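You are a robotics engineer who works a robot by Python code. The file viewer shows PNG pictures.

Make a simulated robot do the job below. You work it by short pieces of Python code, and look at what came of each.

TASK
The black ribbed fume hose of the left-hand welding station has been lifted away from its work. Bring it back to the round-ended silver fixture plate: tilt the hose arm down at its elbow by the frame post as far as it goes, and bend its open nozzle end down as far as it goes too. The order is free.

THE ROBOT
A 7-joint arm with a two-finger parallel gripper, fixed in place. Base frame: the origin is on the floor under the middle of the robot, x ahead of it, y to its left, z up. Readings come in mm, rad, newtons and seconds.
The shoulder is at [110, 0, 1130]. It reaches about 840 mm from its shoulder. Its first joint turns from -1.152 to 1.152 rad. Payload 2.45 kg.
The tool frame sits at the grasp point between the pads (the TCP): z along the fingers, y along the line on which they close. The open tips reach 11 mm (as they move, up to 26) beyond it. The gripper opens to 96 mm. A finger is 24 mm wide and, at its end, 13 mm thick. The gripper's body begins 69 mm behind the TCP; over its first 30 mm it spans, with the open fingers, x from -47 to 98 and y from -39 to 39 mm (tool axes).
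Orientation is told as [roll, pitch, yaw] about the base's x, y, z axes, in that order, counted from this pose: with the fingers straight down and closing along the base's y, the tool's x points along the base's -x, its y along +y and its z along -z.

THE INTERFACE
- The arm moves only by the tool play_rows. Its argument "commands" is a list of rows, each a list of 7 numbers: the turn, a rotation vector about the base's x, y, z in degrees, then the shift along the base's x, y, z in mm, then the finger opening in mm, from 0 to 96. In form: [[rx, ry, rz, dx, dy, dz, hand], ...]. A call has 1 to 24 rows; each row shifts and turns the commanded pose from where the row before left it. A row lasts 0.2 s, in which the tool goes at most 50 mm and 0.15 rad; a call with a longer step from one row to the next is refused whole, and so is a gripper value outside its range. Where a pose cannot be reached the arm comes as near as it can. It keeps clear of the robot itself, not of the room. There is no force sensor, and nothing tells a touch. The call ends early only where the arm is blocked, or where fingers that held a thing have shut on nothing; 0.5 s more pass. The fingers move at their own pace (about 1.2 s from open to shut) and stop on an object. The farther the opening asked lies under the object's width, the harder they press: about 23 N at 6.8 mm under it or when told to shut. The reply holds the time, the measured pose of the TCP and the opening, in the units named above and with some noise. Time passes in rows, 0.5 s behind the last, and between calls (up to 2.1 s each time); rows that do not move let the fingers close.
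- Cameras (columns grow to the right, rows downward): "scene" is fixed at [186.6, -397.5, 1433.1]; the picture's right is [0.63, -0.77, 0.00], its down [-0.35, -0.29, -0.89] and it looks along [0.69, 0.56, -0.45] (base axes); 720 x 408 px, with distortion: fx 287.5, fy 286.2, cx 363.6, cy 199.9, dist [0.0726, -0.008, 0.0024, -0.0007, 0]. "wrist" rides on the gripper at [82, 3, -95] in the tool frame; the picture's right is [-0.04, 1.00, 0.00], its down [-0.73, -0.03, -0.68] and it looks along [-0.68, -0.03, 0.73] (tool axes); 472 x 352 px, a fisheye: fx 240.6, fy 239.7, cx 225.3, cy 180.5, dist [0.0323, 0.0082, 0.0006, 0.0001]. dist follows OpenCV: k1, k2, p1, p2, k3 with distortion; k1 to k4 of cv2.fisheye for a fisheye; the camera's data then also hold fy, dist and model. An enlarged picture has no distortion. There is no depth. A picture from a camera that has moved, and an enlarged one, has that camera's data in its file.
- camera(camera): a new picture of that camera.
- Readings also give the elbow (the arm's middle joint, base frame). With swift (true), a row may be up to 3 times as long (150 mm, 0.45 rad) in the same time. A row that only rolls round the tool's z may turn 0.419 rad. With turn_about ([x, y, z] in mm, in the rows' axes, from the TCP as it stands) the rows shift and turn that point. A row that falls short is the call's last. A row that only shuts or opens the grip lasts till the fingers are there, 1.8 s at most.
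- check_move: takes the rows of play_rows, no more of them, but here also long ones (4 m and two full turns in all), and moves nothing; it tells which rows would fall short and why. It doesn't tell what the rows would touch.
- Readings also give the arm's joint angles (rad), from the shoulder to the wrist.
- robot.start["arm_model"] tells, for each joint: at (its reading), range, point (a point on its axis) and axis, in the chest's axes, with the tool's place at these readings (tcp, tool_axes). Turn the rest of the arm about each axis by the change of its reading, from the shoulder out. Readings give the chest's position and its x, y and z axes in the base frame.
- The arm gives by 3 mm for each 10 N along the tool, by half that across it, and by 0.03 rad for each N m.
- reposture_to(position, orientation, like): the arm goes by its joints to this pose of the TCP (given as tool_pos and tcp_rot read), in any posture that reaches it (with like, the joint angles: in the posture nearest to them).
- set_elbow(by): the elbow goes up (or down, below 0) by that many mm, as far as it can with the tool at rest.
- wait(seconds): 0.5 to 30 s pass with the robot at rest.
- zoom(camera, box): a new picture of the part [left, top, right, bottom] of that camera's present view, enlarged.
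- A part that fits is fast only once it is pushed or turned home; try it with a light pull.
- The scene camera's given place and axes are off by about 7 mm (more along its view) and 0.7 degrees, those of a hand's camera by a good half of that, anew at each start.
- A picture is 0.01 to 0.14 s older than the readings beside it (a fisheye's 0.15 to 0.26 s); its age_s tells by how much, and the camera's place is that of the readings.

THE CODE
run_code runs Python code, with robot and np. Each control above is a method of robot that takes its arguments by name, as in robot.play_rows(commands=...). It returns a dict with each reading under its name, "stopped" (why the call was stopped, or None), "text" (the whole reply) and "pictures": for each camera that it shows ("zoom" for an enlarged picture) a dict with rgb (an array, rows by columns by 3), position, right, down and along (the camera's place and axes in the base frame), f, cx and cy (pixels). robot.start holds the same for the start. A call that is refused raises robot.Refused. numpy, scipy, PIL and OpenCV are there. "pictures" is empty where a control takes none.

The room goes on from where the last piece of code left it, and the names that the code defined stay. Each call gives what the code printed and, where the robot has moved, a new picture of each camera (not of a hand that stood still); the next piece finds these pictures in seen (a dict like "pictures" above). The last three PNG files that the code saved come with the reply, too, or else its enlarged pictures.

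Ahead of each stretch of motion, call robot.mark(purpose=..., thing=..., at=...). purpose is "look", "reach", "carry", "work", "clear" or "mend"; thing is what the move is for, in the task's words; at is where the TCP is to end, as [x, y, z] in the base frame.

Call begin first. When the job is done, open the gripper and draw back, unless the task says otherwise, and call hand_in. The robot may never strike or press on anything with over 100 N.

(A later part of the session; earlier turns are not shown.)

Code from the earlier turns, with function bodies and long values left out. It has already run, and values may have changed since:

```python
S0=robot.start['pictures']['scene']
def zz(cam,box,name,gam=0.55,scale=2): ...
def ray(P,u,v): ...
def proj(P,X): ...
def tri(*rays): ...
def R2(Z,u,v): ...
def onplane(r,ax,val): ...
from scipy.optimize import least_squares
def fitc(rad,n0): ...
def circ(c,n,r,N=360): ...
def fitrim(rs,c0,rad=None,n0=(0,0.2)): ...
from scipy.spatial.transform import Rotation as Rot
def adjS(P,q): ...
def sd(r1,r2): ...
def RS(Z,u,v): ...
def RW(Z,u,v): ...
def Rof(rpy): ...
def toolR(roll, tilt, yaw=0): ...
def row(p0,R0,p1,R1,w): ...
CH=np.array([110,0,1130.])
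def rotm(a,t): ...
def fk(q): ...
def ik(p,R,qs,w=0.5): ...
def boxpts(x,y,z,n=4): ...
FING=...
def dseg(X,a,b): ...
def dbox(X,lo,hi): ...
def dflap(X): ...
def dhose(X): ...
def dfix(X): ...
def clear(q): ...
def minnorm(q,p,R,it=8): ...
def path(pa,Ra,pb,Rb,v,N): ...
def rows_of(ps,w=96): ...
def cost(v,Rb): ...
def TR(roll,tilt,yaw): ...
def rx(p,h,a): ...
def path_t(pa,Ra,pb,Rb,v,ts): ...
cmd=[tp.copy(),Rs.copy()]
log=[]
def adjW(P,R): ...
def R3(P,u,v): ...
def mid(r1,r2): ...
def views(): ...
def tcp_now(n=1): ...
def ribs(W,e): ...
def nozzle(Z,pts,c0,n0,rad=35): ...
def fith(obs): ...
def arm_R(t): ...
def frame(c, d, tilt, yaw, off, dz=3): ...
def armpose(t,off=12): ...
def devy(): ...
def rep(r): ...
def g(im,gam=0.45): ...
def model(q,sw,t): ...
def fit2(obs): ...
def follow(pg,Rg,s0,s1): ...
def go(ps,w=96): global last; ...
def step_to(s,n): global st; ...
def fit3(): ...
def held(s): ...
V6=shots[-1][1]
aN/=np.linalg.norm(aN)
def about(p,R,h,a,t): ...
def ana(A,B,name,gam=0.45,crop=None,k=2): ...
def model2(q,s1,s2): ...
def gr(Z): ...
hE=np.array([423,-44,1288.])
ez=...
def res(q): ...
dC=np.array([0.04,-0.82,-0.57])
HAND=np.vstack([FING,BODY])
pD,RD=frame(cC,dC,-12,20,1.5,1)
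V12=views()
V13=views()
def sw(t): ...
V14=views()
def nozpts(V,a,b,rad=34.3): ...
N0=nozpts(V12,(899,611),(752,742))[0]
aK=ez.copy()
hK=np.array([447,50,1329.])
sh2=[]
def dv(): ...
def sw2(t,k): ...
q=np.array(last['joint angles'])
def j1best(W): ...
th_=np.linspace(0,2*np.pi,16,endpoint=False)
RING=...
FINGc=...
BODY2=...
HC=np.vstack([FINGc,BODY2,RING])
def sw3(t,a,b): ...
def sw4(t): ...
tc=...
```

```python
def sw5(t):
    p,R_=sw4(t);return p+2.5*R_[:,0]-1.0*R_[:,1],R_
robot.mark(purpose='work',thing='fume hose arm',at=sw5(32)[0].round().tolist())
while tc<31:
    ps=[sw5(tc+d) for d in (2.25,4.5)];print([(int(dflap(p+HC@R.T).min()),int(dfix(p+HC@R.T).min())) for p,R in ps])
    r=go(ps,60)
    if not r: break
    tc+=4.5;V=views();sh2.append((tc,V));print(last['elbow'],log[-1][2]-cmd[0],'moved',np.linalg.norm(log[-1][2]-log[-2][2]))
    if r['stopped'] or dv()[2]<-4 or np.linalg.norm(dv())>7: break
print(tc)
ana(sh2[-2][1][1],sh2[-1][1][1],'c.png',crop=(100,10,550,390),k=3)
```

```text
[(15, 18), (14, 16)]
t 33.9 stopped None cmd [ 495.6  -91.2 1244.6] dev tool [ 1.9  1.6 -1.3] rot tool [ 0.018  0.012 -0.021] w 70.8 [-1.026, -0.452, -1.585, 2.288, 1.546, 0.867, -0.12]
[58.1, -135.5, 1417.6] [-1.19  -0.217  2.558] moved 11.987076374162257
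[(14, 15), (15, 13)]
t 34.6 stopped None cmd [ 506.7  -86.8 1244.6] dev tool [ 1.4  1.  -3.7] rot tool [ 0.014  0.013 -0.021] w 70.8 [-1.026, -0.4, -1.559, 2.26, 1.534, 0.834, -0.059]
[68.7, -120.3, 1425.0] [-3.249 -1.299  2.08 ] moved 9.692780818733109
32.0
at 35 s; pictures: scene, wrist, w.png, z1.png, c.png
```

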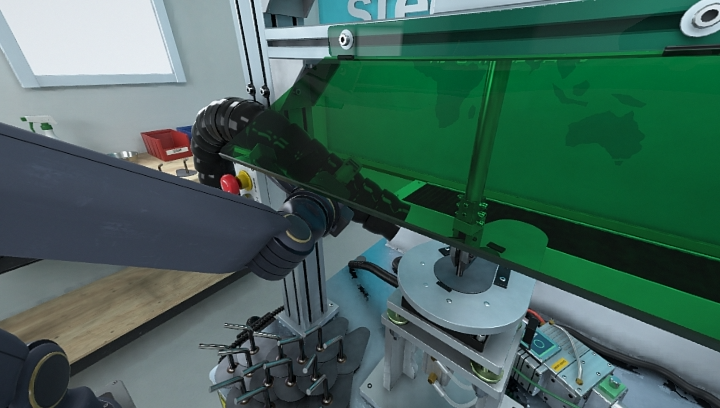

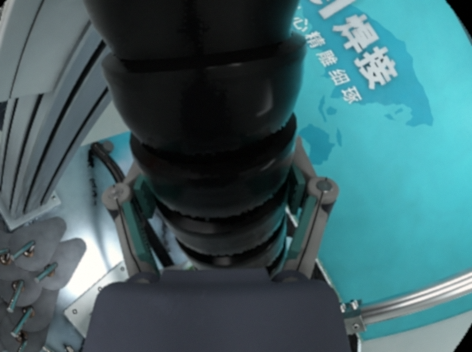

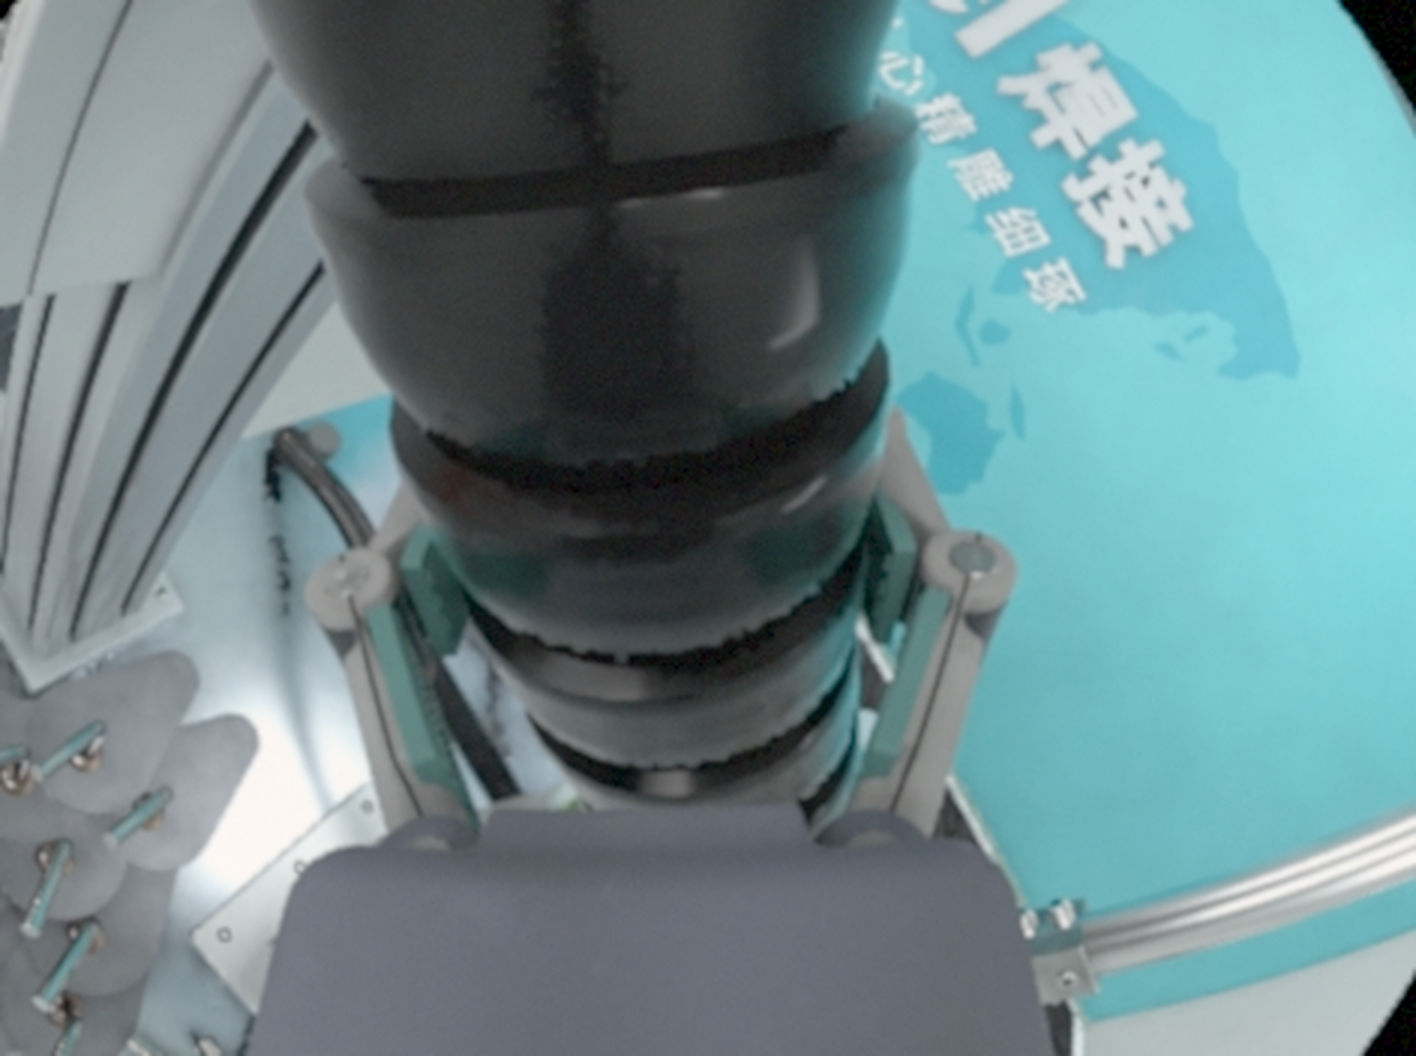

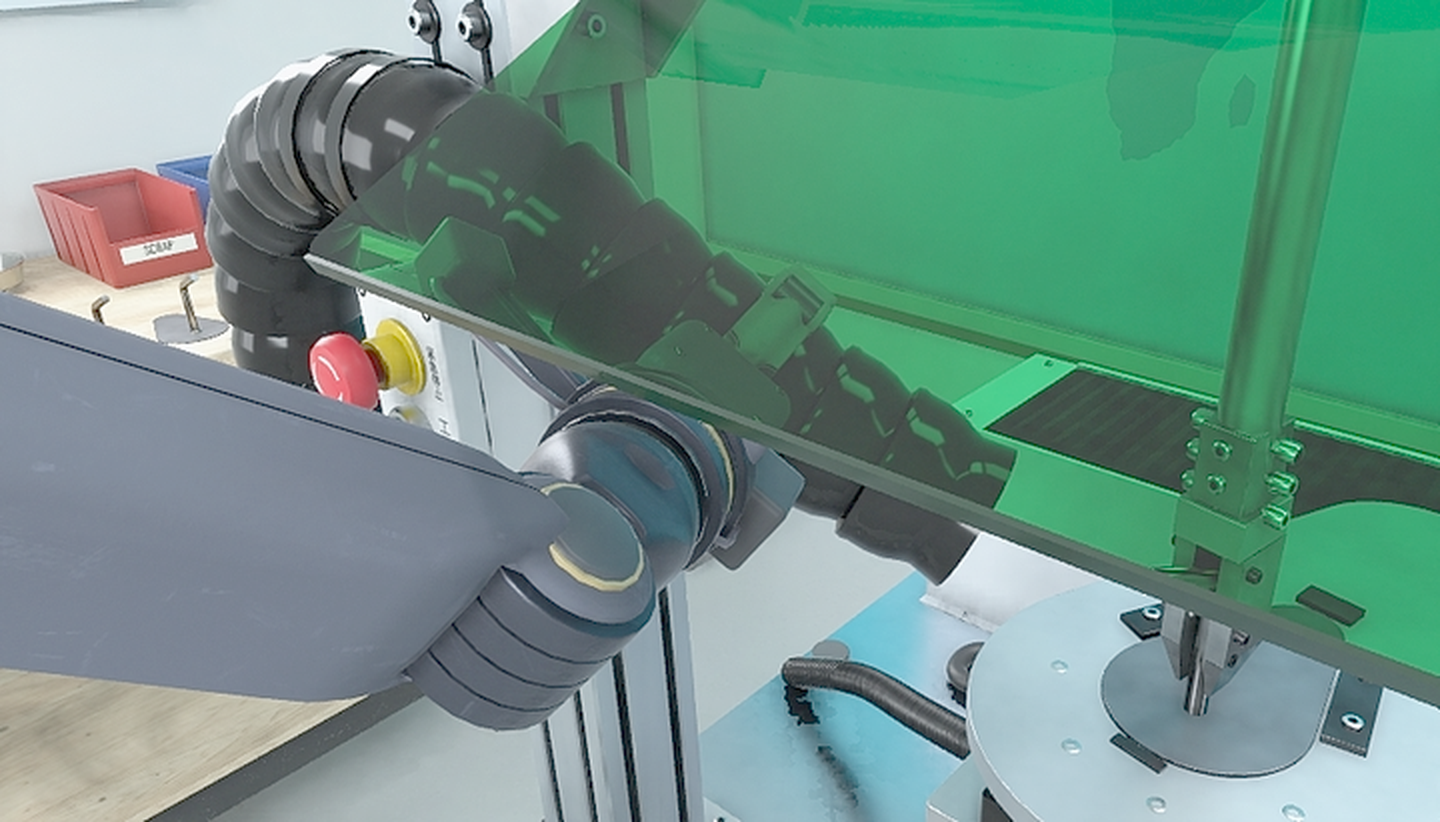

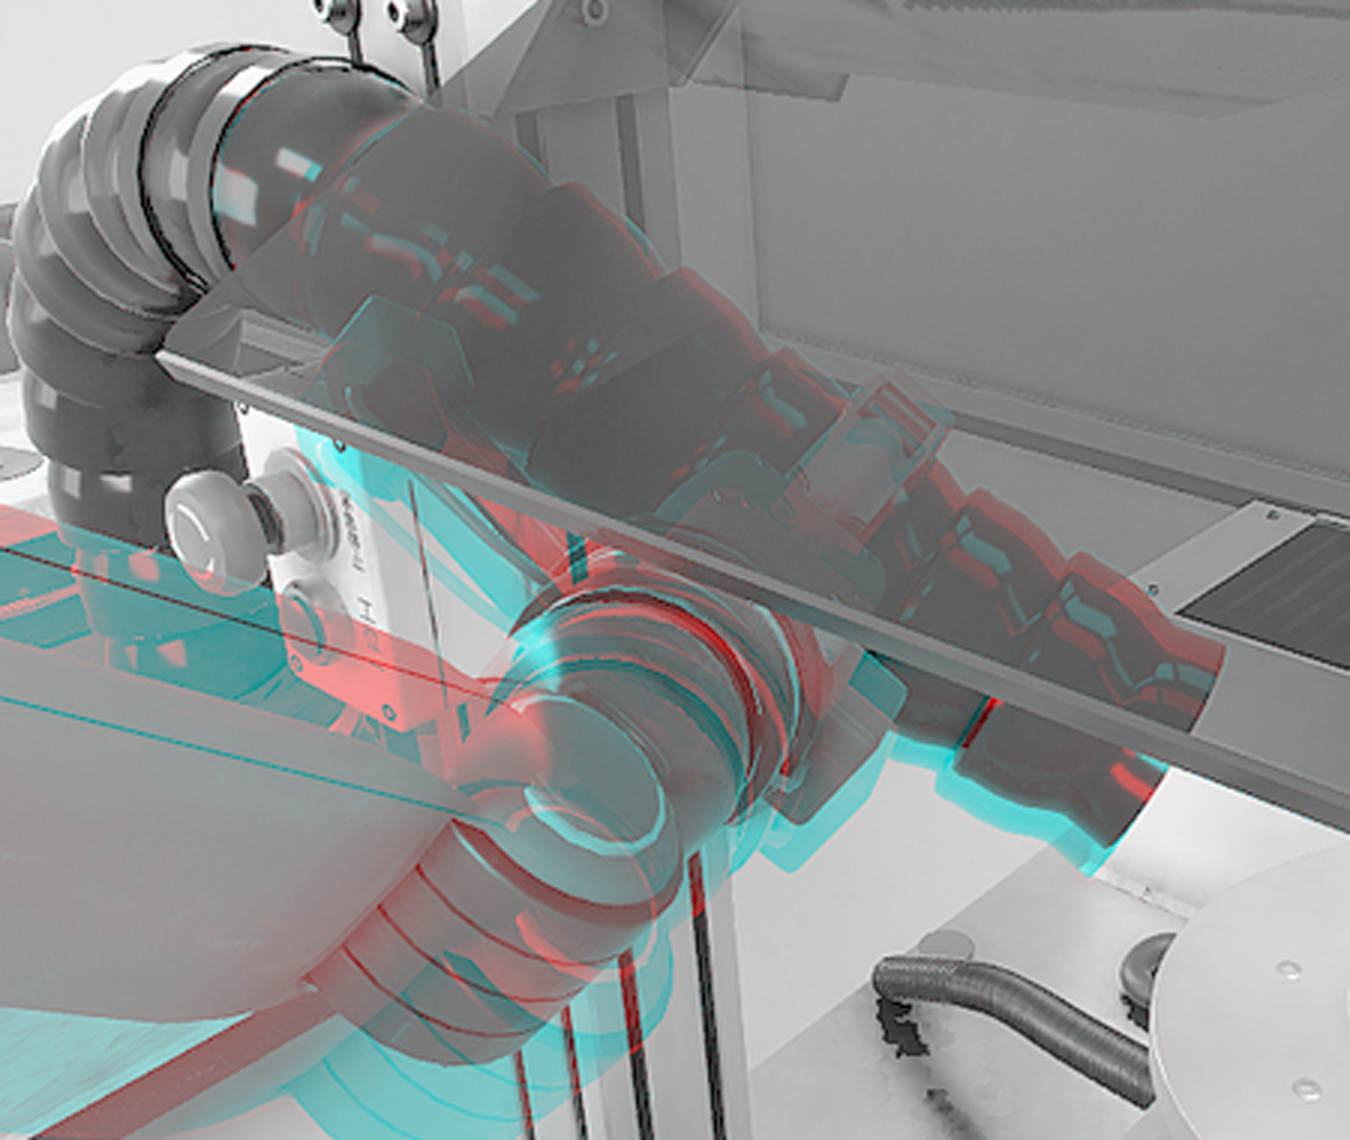

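```python
q=np.array(last['joint angles']);P_,R_,J,A=fk(q);Vn=sh2[-1][1]
print(J[5],A[5],J[3])
for px in [(597,535),(478,668)]: print(px,tri(R2(Vn[1],*px),(J[5],A[5])),(tri(R2(Vn[1],*px),(J[5],A[5]))[0]-J[5])@A[5])
for px in [(650,560),(570,690),(640,610),(410,675),(480,725)]:
    o,d=R2(Vn[1],*px);print(px,'dist to axis',abs(sd((o,d),(J[5],A[5]))).round(1),'to centre',np.linalg.norm(np.cross(J[5]-o,d)).round(1))
print('flap-wrist centre',dflap(J[5][None]),dflap(np.linspace(J[3],J[5],10)).round())
for t,a,b in [(32,31.3,8.8),(35.5,34,9),(35.5,35,11),(35.5,35,13),(39,39,13),(39,40,16)]:
    p,R_=sw3(t,a,b);p=p+2.5*R_[:,0]-R_[:,1];W=p-216.6*R_[:,2];D=dflap(p+HC@R_.T)
    E=[about(np.array(x,float),np.eye(3),hK,ez,t)[0] for x in [(447,55,1329),(435,25,1327),(426,-7,1312),(423,-40,1291),(425,-100,1246)]]
    X=p+BODY2@R_.T
    print(t,a,b,round(j1best(W),2),D.min().round(1),HC[D.argmin()].round(),dflap(W[None]).round(),'hose',(np.min([dseg(X,u,w_) for u,w_ in zip(E,E[1:])])-36).round(1))
```

```text
[ 315.602 -191.554 1273.743] [ 0.409 -0.551  0.728] [  68.854 -121.527 1427.076]
(597, 535) (array([ 327.2, -207.5, 1293.6]), [0.7, 0.7]) 27.9740774764064
(478, 668) (array([ 305.2, -178.3, 1252.9]), [2.1, 2.1]) -26.718821079690848
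(650, 560) dist to axis 14.8 to centre 32.2
(570, 690) dist to axis 24.8 to centre 25.8
(640, 610) dist to axis 22.0 to centre 28.7
(410, 675) dist to axis 7.1 to centre 32.1
(480, 725) dist to axis 15.4 to centre 32.3
flap-wrist centre [64.247] [264. 233. 202. 172. 142. 114.  88.  68.  58.  64.]
32 31.3 8.8 -1.04 15.9 [ 100.   12. -150.] [67.] hose 26.5
35.5 34 9 -1.1 18.4 [ 100.   12. -150.] [61.] hose 24.1
35.5 35 11 -1.08 21.2 [  32.   32. -216.] [65.] hose 23.4
35.5 35 13 -1.08 23.9 [ 100.   12. -150.] [71.] hose 23.5
39 39 13 -1.11 21.6 [  32.   32. -216.] [62.] hose 17.6
39 40 16 -1.09 24.6 [  32.   32. -216.] [67.] hose 15.8
at 35 s; pictures: none, as the robot has not moved
```

```python
def sw6(t,a,b,dy=-1.0):
    p,R_=sw3(t,a,b);return p+2.5*R_[:,0]+dy*R_[:,1],R_
ps=[sw6(34,33.2,9.2),sw6(35.5,34.5,9.5)]
robot.mark(purpose='work',thing='fume hose arm',at=ps[-1][0].round().tolist())
r=go(ps,60)
if r:
    V=views();sh2.append((35.5,V));print(log[-1][2]-cmd[0],'moved',np.linalg.norm(log[-1][2]-log[-2][2]))
    ana(sh2[-2][1][1],sh2[-1][1][1],'c.png',crop=(100,10,550,390),k=3)
```

```text
t 35.3 stopped None cmd [ 515.1  -82.8 1244.6] dev tool [ 2.4  0.4 -6.7] rot tool [-0.002  0.01  -0.02 ] w 70.2 [-1.051, -0.386, -1.567, 2.243, 1.529, 0.822, -0.04]
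[-6.316 -1.673  2.793] moved 6.445153217728819
at 35 s; pictures: scene, wrist, w.png, z1.png, c.png
```

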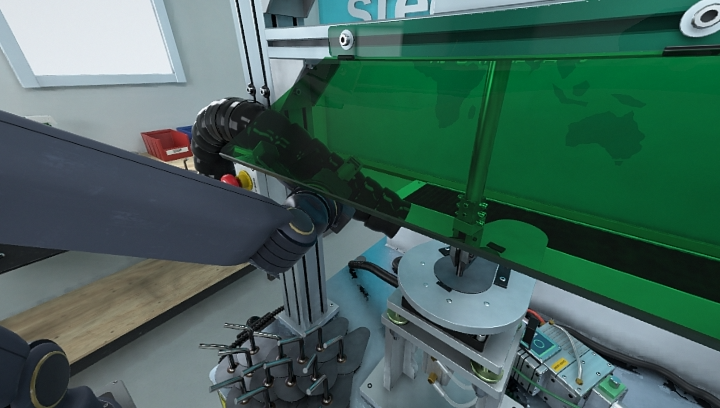

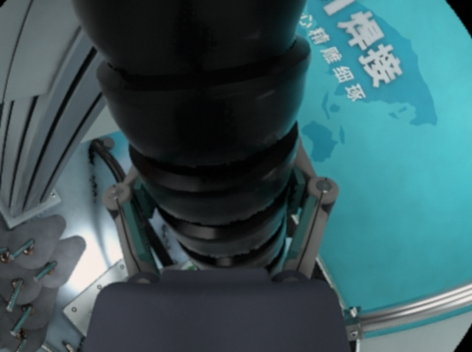

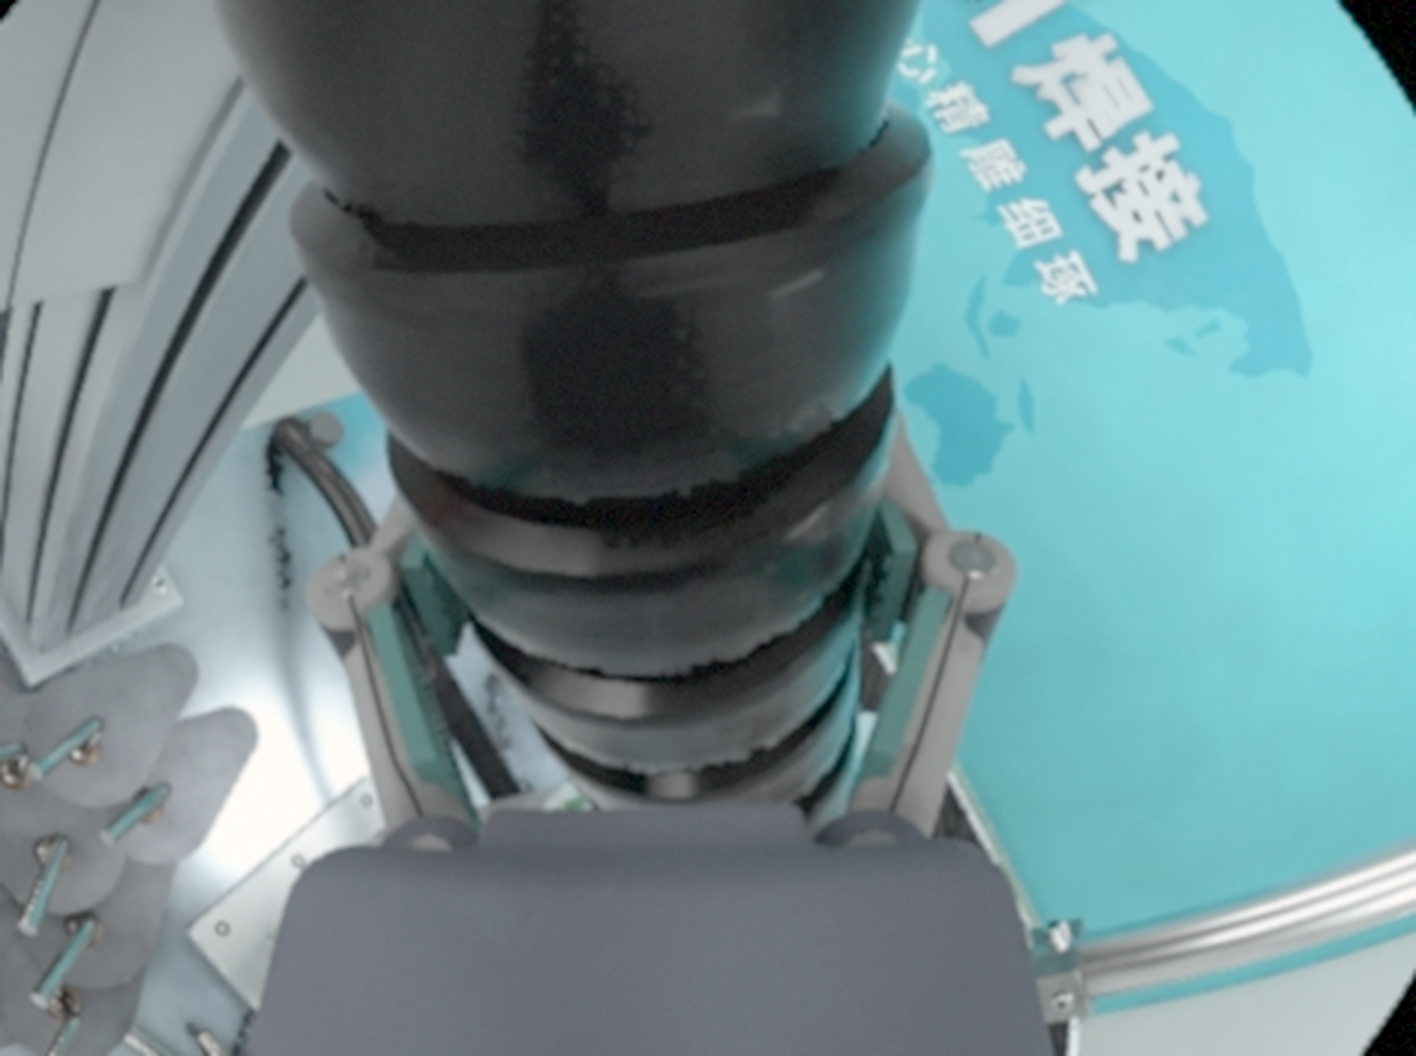

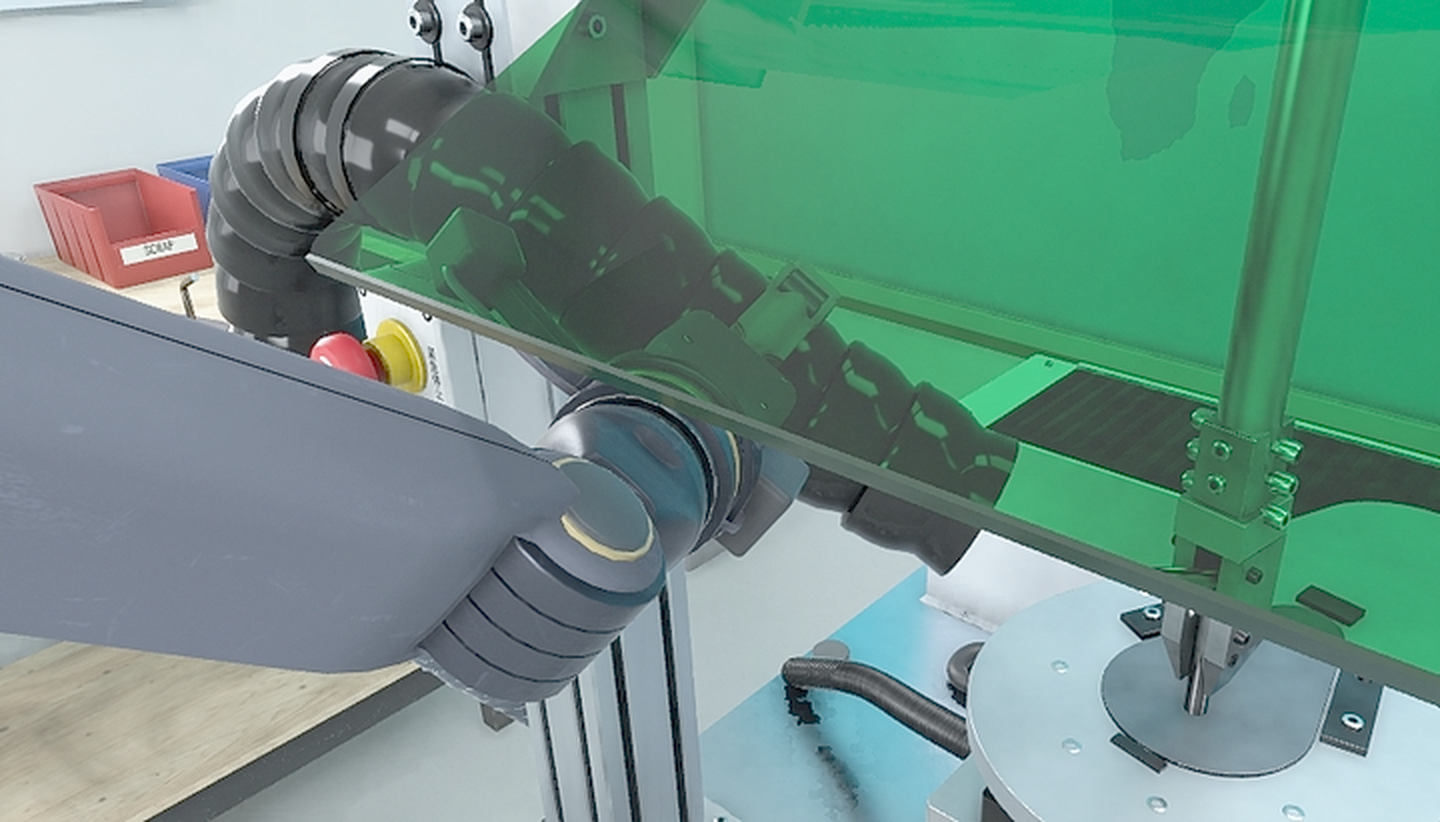

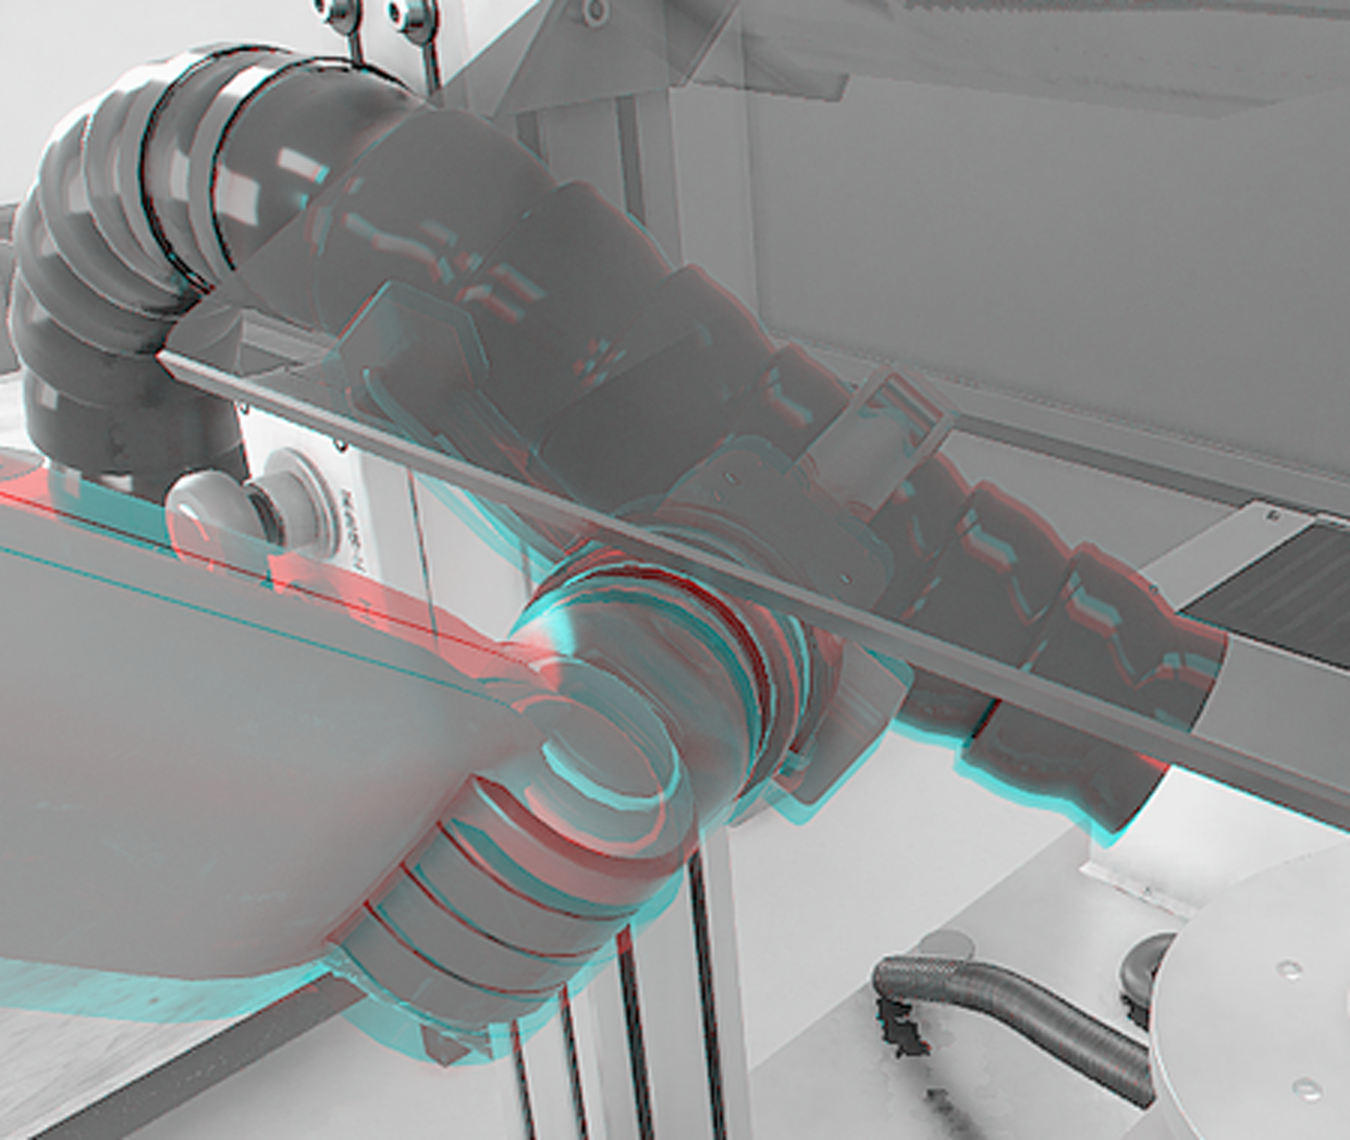

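```python
K2=robot.zoom(camera='scene',box=[220,90,420,250])['pictures']['zoom']
ps=[sw6(36.5,35.5,9.7,-3),sw6(37.5,36.5,10,-4.5)]
robot.mark(purpose='work',thing='fume hose arm and nozzle end',at=ps[-1][0].round().tolist())
r=go(ps,60)
if r:
    V=views();sh2.append((37.5,V));print(log[-1][2]-cmd[0],'moved',np.linalg.norm(log[-1][2]-log[-2][2]))
    K3=robot.zoom(camera='scene',box=[220,90,420,250])['pictures']['zoom'];ana(K2,K3,'c.png',k=2)
```

```text
t 36.0 stopped None cmd [ 518.3  -78.6 1242. ] dev tool [ 1.8  4.3 -7.7] rot tool [-0.01   0.007 -0.01 ] w 70.4 [-1.068, -0.407, -1.555, 2.238, 1.524, 0.775, -0.031]
[-5.326 -4.542  5.645] moved 4.43170396123205
at 36 s; pictures: scene, wrist, w.png, z1.png, c.png
```

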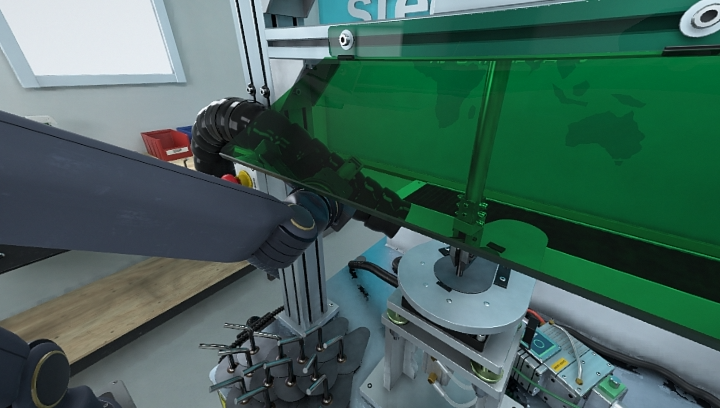

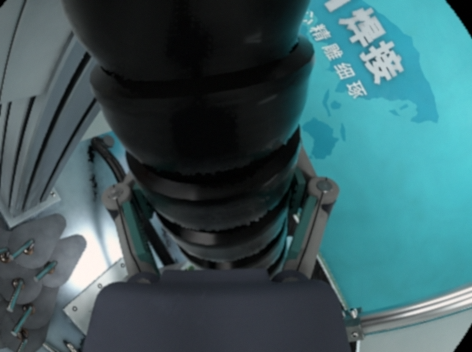

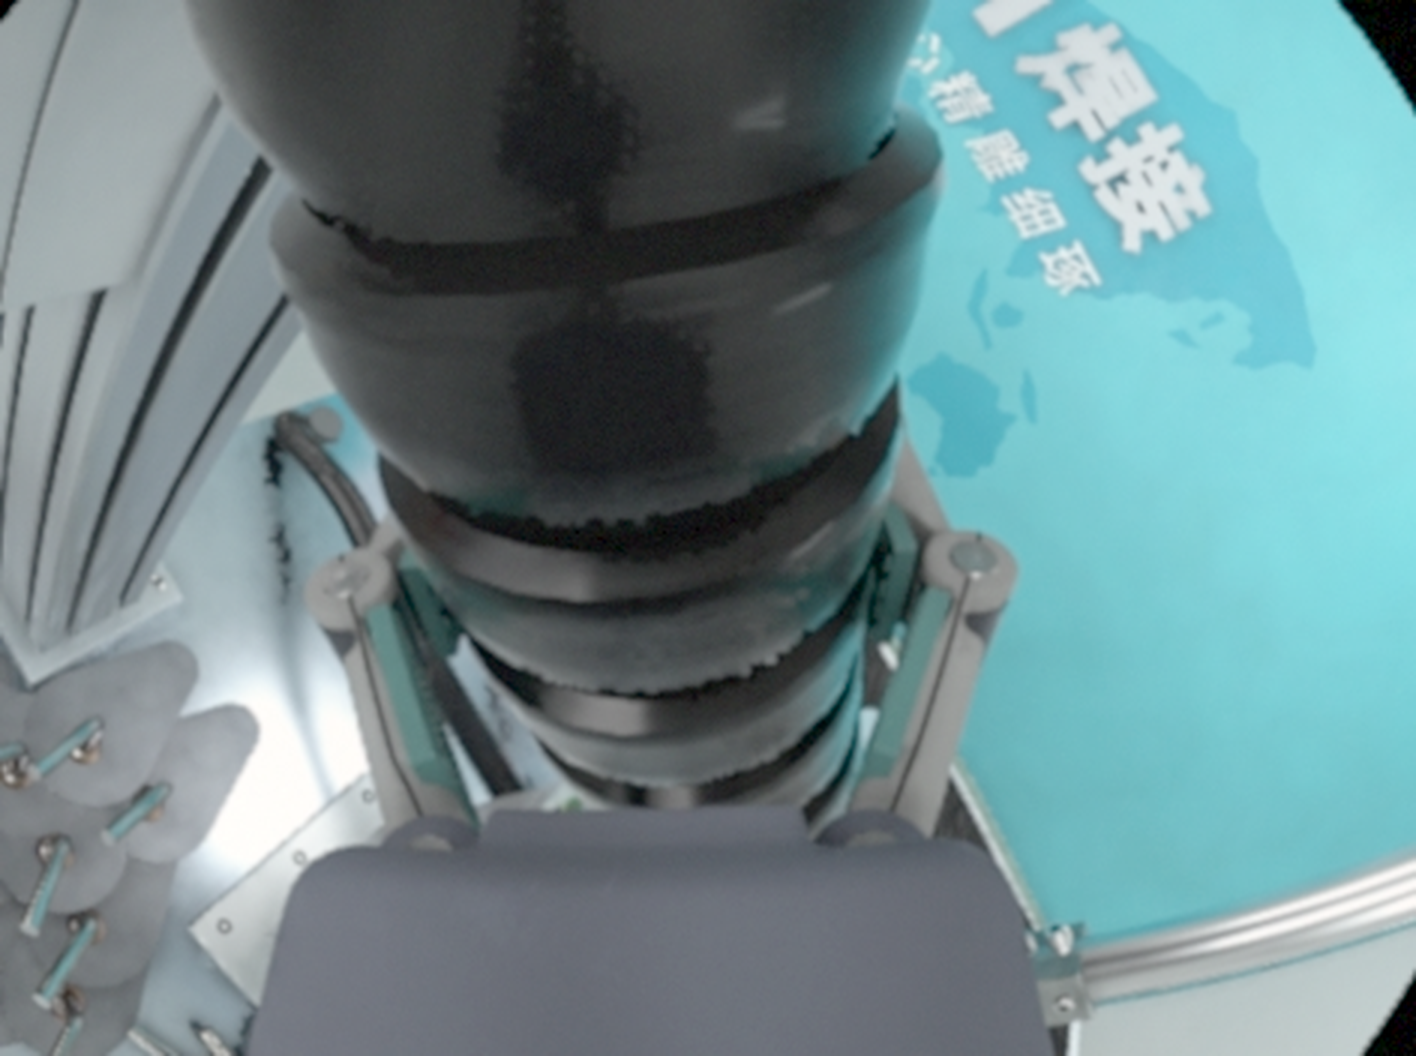

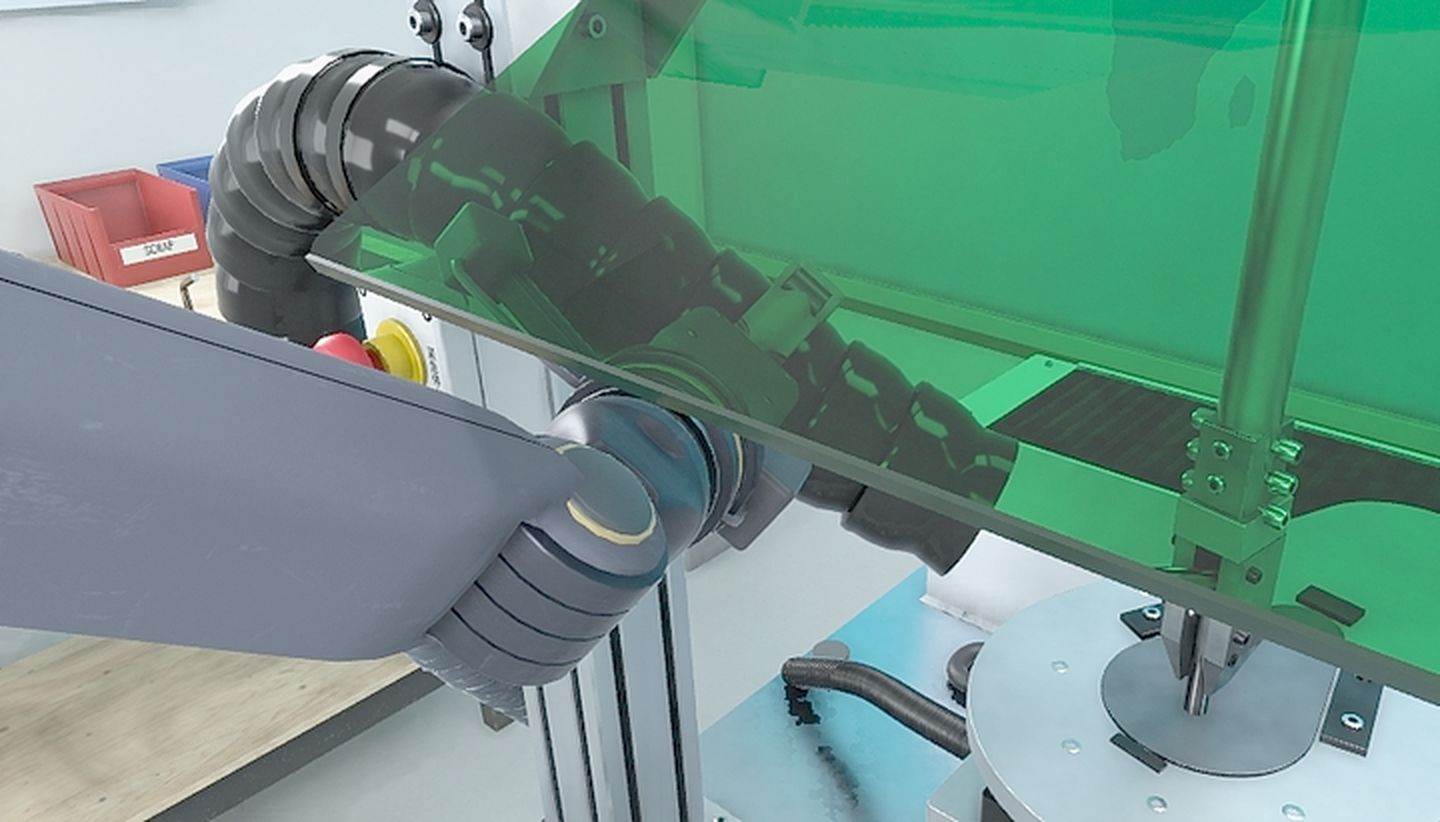

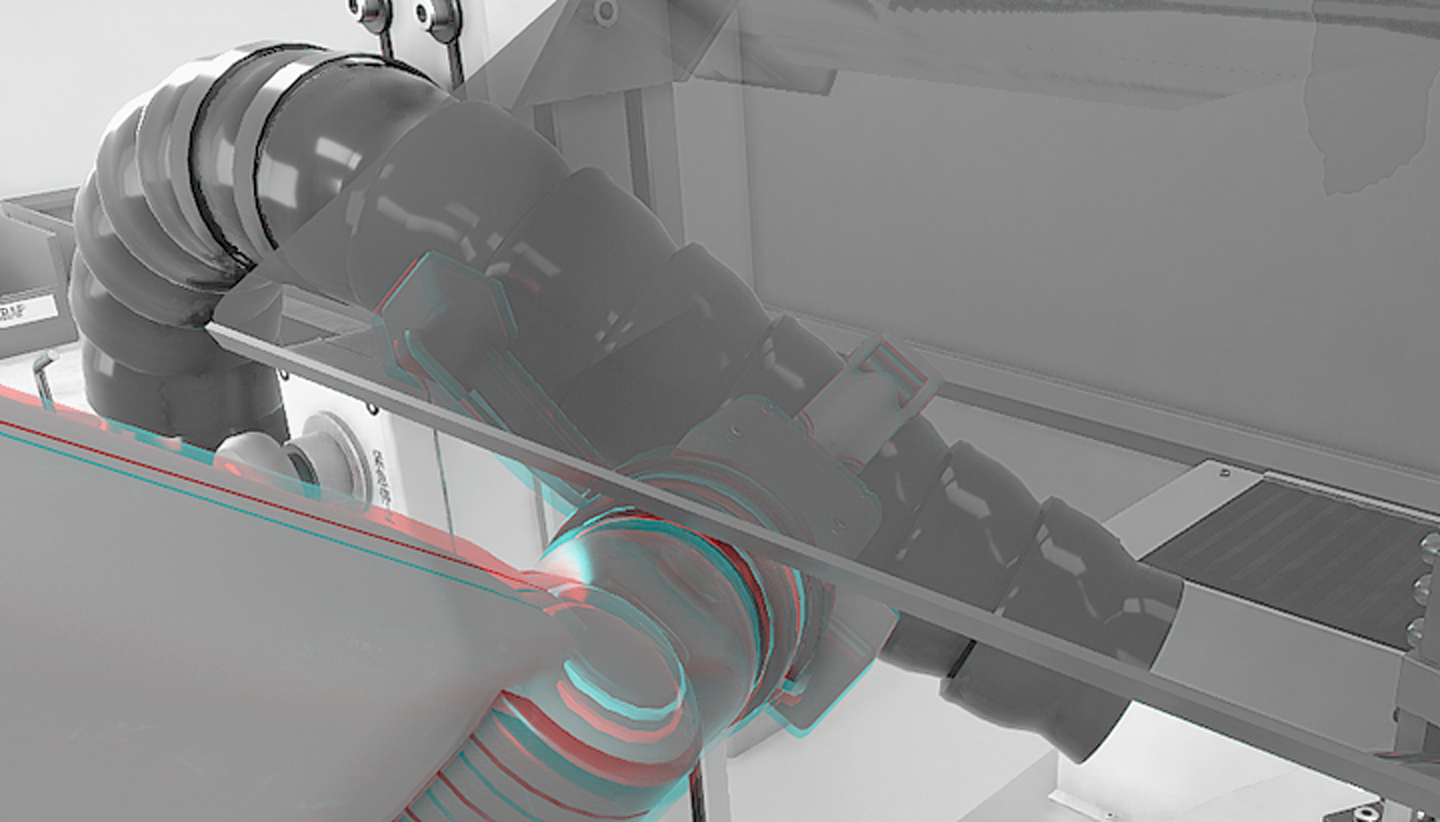

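```python
Vn=sh2[-1][1]
rr=ribs(Vn[0],{'E':[(268,238),(944,160)],'D':[(377,465),(901,395)]})
rr2=ribs(sh2[1][1][0],{'E':[(348,140),(888,95)],'D':[(401,378),(879,325)]})
for nm,V,a,b in [('23',sh2[1][1],(1000,487),(913,625)),('end',Vn,(1019,441),(944,574))]:
    m=nozpts(V,a,b)[1]
    def res(x):
        N=about(about(N0,np.eye(3),hE,aN,x[1])[0],np.eye(3),hK,ez,x[0])[0];return np.cross(N-m[0],m[1])
    s=least_squares(res,[30,0]);print(nm,s.x,about(about(N0,np.eye(3),hE,aN,s.x[1])[0],np.eye(3),hK,ez,s.x[0])[0])
HOSE=[(450,175,1150),(445,170,1260),(447,110,1325)]+[about(np.array(x,float),np.eye(3),hK,ez,33)[0] for x in [(447,55,1329),(435,25,1327),(426,-7,1312),(423,-40,1291),(424,-97,1249),(425,-129,1226),(423,-161,1209),(423,-205,1185)]]
HO=np.vstack([FING,BODY2,RING])
p0=cmd[0]-6*cmd[1][:,2]+2.5*cmd[1][:,1];R0=cmd[1].copy()
for dist,rz,ry in [(95,0,0),(95,-4,-6),(110,-5,-8)]:
    p1=p0-dist*R0[:,2]+[0,0,-8];R1_=Rot.from_euler('zy',[rz,ry],degrees=True).as_matrix()@R0
    v=np.zeros(12);v[2]=0.03;v[5]=0.04
    ps=[(p0,R0),(p0,R0)]+path_t(p0,R0,p1,R1_,v,[0.1,0.27,0.47,0.67,0.87,1])
    print(p1,np.array([(dhose(p+HO@R.T).min()+2.4,dflap(p+HO@R.T).min(),np.linalg.norm(p-216.6*R[:,2]-CH)) for p,R in ps]).round().T)
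    print(robot.check_move(commands=rows_of([tuple(cmd)]+ps))['text'])
```

```text
E [ 478.5  -43.3 1290.9]
D [ 492.5  -68.  1268.7]
E [ 458.8  -45.8 1292.4]
D [ 469.3  -72.5 1270. ]
23 [18.42  -3.194] [ 504.929 -200.705 1193.727]
end [27.848 -2.799] [ 544.978 -187.218 1192.617]
[ 432.046 -127.863 1252.179] [[  9.   9.   9.  10.  16.  26.  39.  48.]
 [ 17.  17.  11.   1.   0.   0.   0.   0.]
 [322. 322. 320. 317. 315. 312. 311. 310.]]
every row is in reach
[ 432.046 -127.863 1252.179] [[  9.   9.   9.  11.  18.  28.  41.  51.]
 [ 17.  17.  12.   4.   1.   1.   3.   3.]
 [322. 322. 318. 311. 303. 296. 290. 286.]]
every row is in reach
[ 419.077 -134.998 1254.605] [[  9.   9.   9.  12.  21.  33.  50.  61.]
 [ 17.  17.  12.   2.   2.   2.   4.   6.]
 [322. 322. 317. 308. 299. 291. 284. 280.]]
every row is in reach
at 36 s; pictures: scene, wrist
```

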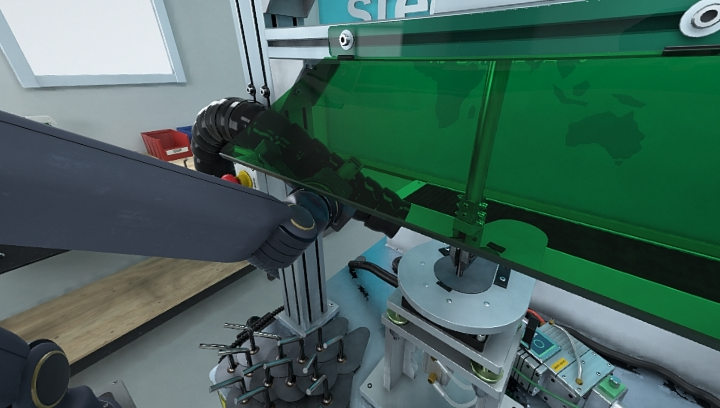

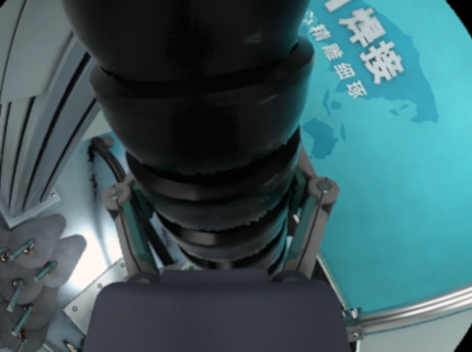

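```python
picks={'V12(stop)':(V12,0,{'E':[(437,85),(888,90)],'D':[(437,310),(877,305)],'C':[(462,522),(855,500)],'B':[(490,690),(850,655)]}),
'V6(stop)':(V6,0,{'D':[(431,78),(887,80)],'C':[(436,298),(869,285)],'B':[(468,512),(852,480)]}),
'V13(pulled)':(V13,0,{'E':[(412,100),(847,70)],'D':[(424,322),(856,285)],'C':[(462,535),(857,490)],'B':[(500,705),(862,655)]}),
'V14':(V14,13,{'E':[(410,108),(852,72)],'D':[(424,322),(860,287)],'C':[(462,535),(857,490)],'B':[(497,700),(863,650)]}),
'23':(sh2[1][1],22,{'E':[(348,140),(888,95)],'D':[(401,378),(879,325)],'C':[(460,570),(865,520)],'B':[(516,705),(862,660)]}),
'32':(sh2[3][1],31,{'E':[(303,192),(922,125)],'D':[(389,425),(891,368)],'C':[(462,590),(866,545)],'B':[(527,722),(862,670)]}),
'35.5':(sh2[4][1],33,{'E':[(288,220),(934,150)],'D':[(387,450),(895,390)],'C':[(468,620),(866,570)],'B':[(535,730),(861,690)]}),
'end':(Vn,33,{'E':[(268,238),(944,160)],'D':[(377,465),(901,400)],'C':[(465,635),(868,585)],'B':[(540,745),(860,705)]})}
keys='EDCB';Xi=np.array([[423,-40.5,1292.8],[423,-69.5,1270.5],[425,-99,1248],[426,-130,1226.]])
names=list(picks)
def res(x):
    X=x[:12].reshape(4,3);out=[]
    for i,nm in enumerate(names):
        V,s0,e=picks[nm];sw_,t=x[12+5*i:14+5*i];off=x[14+5*i:17+5*i]
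        out+=list(off/1.2)
        if 'stop' in nm: out+=[t/0.05]
        if s0==0: out+=[sw_/0.3]
        for k in e:
            P=about(about(X[keys.index(k)],np.eye(3),hE,aN,t)[0],np.eye(3),hK,ez,sw_)[0]+off
            m,h=mid(R3(V[0],*e[k][0]),R3(V[0],*e[k][1]));u=R3(V[0],*e[k][1])[1]-R3(V[0],*e[k][0])[1];u/=np.linalg.norm(u)
            d=P-m[0];out+=[d@u/0.5,d@np.cross(u,m[1])/2.5,(d@m[1]-35.65/np.sin(h))/3]
    return out
x0=np.r_[Xi.ravel(),np.concatenate([[picks[n][1],0,0,0,0] for n in names])]
s=least_squares(res,x0);sg=np.sqrt(np.diag(np.linalg.inv(s.jac.T@s.jac)))
for i,nm in enumerate(names): print(nm,s.x[12+5*i:17+5*i].round(1),sg[13+5*i].round(2))
print(np.abs(s.fun).max())
for nm,V,a,b in [('V13',V13,(909,592),(761,735)),('V14',V14,(976,530),(884,656)),('23',sh2[1][1],(1000,487),(913,625)),('32',sh2[3][1],(1016,450),(940,585)),('end',Vn,(1019,441),(944,574))]:
    m=nozpts(V,a,b)[1];sw_=s.x[12+5*[n.split('(')[0] for n in names].index(nm)]
    s2=least_squares(lambda x:np.cross(about(about(N0,np.eye(3),hE,aN,x[0])[0],np.eye(3),hK,ez,sw_)[0]-m[0],m[1]),[0.]);print(nm,sw_.round(1),s2.x,np.linalg.norm(s2.fun).round(1))
```

```text
V12(stop) [ 0.1 -0.  -0.1  1.5 -0.5] 0.05
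V6(stop) [-0.   0.   0.1  1.7  0.5] 0.05
V13(pulled) [-0.1 -3.9 -0.3  1.1  0.8] 0.47
V14 [13.8 -2.8 -0.2  0.9  0.4] 0.51
23 [20.9 -0.4 -0.  -0.2  0.1] 0.48
32 [27.6 -0.3  0.5 -0.4  0.2] 0.49
35.5 [29.6 -0.3  0.9 -1.2 -1. ] 0.48
end [30.2 -0.3  1.4 -2.5 -0.8] 0.48
2.3391263727348814
V13 -0.1 [-3.21] 0.3
V14 13.8 [-1.315] 1.6
23 20.9 [-0.668] 1.0
32 27.6 [-1.535] 1.6
end 30.2 [-1.036] 2.2
at 36 s; pictures: none, as the robot has not moved
```

```python
Wc=cmd[0]-216.6*cmd[1][:,2]
grid=np.array([[a,b,c] for a in (-110,-70,-35,0,10) for b in (-70,-35,0,15) for c in (-70,-35,0,10)],float);vals=np.array([j1best(Wc+g_) for g_ in grid]);okk=vals<-0.85
def feat(G_): G_=np.atleast_2d(G_)/50;return np.c_[np.ones(len(G_)),G_,G_**2,G_[:,0]*G_[:,1],G_[:,0]*G_[:,2],G_[:,1]*G_[:,2]]
cf=np.linalg.lstsq(feat(grid[okk]),vals[okk],rcond=None)[0]
TS=[0.06,0.17,0.31,0.47,0.64,0.8,0.93,1]
def mk(x): return path_t(p0,R0,p0+100*x[:3],Rot.from_rotvec(x[3:6]).as_matrix()@R0,x[6:],TS)
def cost(x):
    ps=mk(x);rw=np.array(rows_of([(p0,R0)]+ps));dt=np.sqrt(np.diff([0]+TS))[:,None]*3
    out=list((rw[:,:3]*0.4/dt).ravel())+list((rw[:,3:6]*0.06/dt).ravel())
    for t,(p,R_) in zip(TS,ps):
        X=p+HO@R_.T;W=p-216.6*R_[:,2]
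        out+=[max(0,17+12*t-dflap(X).min()),1.5*max(0,(9 if t<1 else 65)-dhose(X).min()-2.4),max(0,255-np.linalg.norm(W-CH)),150*max(0,-1.07+0.05*t-(feat(W-Wc)@cf)[0])]
    return out
s=least_squares(cost,np.r_[-0.95,-0.6,-0.3,0,-0.08,-0.08,np.zeros(12)]);ps=[(p0,R0),(p0,R0)]+mk(s.x)
print(s.x,ps[-1][0])
print(np.array([(dhose(p+HO@R.T).min()+2.4,dflap(p+HO@R.T).min(),dfix(p+HO@R.T).min(),np.linalg.norm(p-216.6*R[:,2]-CH),100*j1best(p-216.6*R[:,2])) for p,R in ps]).round().T)
print(robot.check_move(commands=rows_of([tuple(cmd)]+ps))['text'])
```

```text
[-0.729 -0.857 -0.23   0.005 -0.1   -0.034  0.141 -0.099 -0.044 -0.019
  0.032 -0.139 -0.016 -0.022 -0.029  0.    -0.012  0.003] [ 441.319 -168.35  1221.783]
[[   9.    9.   10.    9.   10.   15.   27.   43.   57.   65.]
 [  17.   17.   18.   20.   22.   23.   25.   27.   28.   29.]
 [   8.    8.   15.   26.   38.   51.   67.   83.   88.   87.]
 [ 322.  322.  322.  320.  317.  314.  312.  312.  315.  318.]
 [-107. -107. -108. -107. -105. -101.  -97.  -92.  -89.  -87.]]
every row is in reach
at 36 s; pictures: scene, wrist
```

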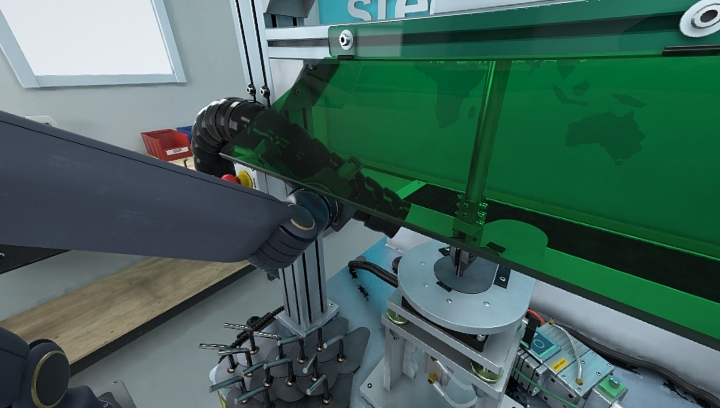

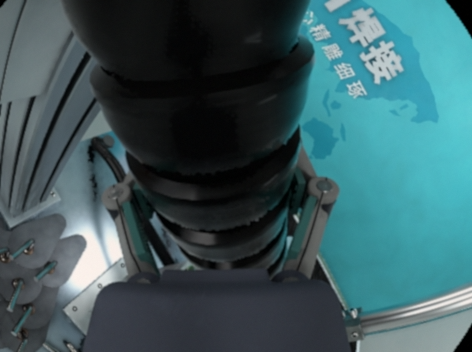

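```python
pa=p0+1.5*R0[:,2]-0.5*R0[:,1];ps[0]=ps[1]=(pa,R0)
robot.mark(purpose='clear',thing='fume hose',at=ps[-1][0].round().tolist())
r=go(ps,96)
V15=views()
K4=robot.zoom(camera='scene',box=[220,90,420,250])['pictures']['zoom'];ana(K3,K4,'c.png',k=2)
ana(S0,robot.camera(camera='scene')['pictures']['scene'],'d.png',gam=0.6,k=2)
```

```text
t 38.4 stopped None cmd [ 441.3 -168.3 1221.8] dev tool [-1.2 -1.1 -0.8] rot tool [0.005 0.002 0.   ] w 96.1 [-0.925, -0.52, -1.787, 2.25, 1.302, 1.011, -0.112]
at 38 s; pictures: scene, wrist, z1.png, c.png, d.png
```

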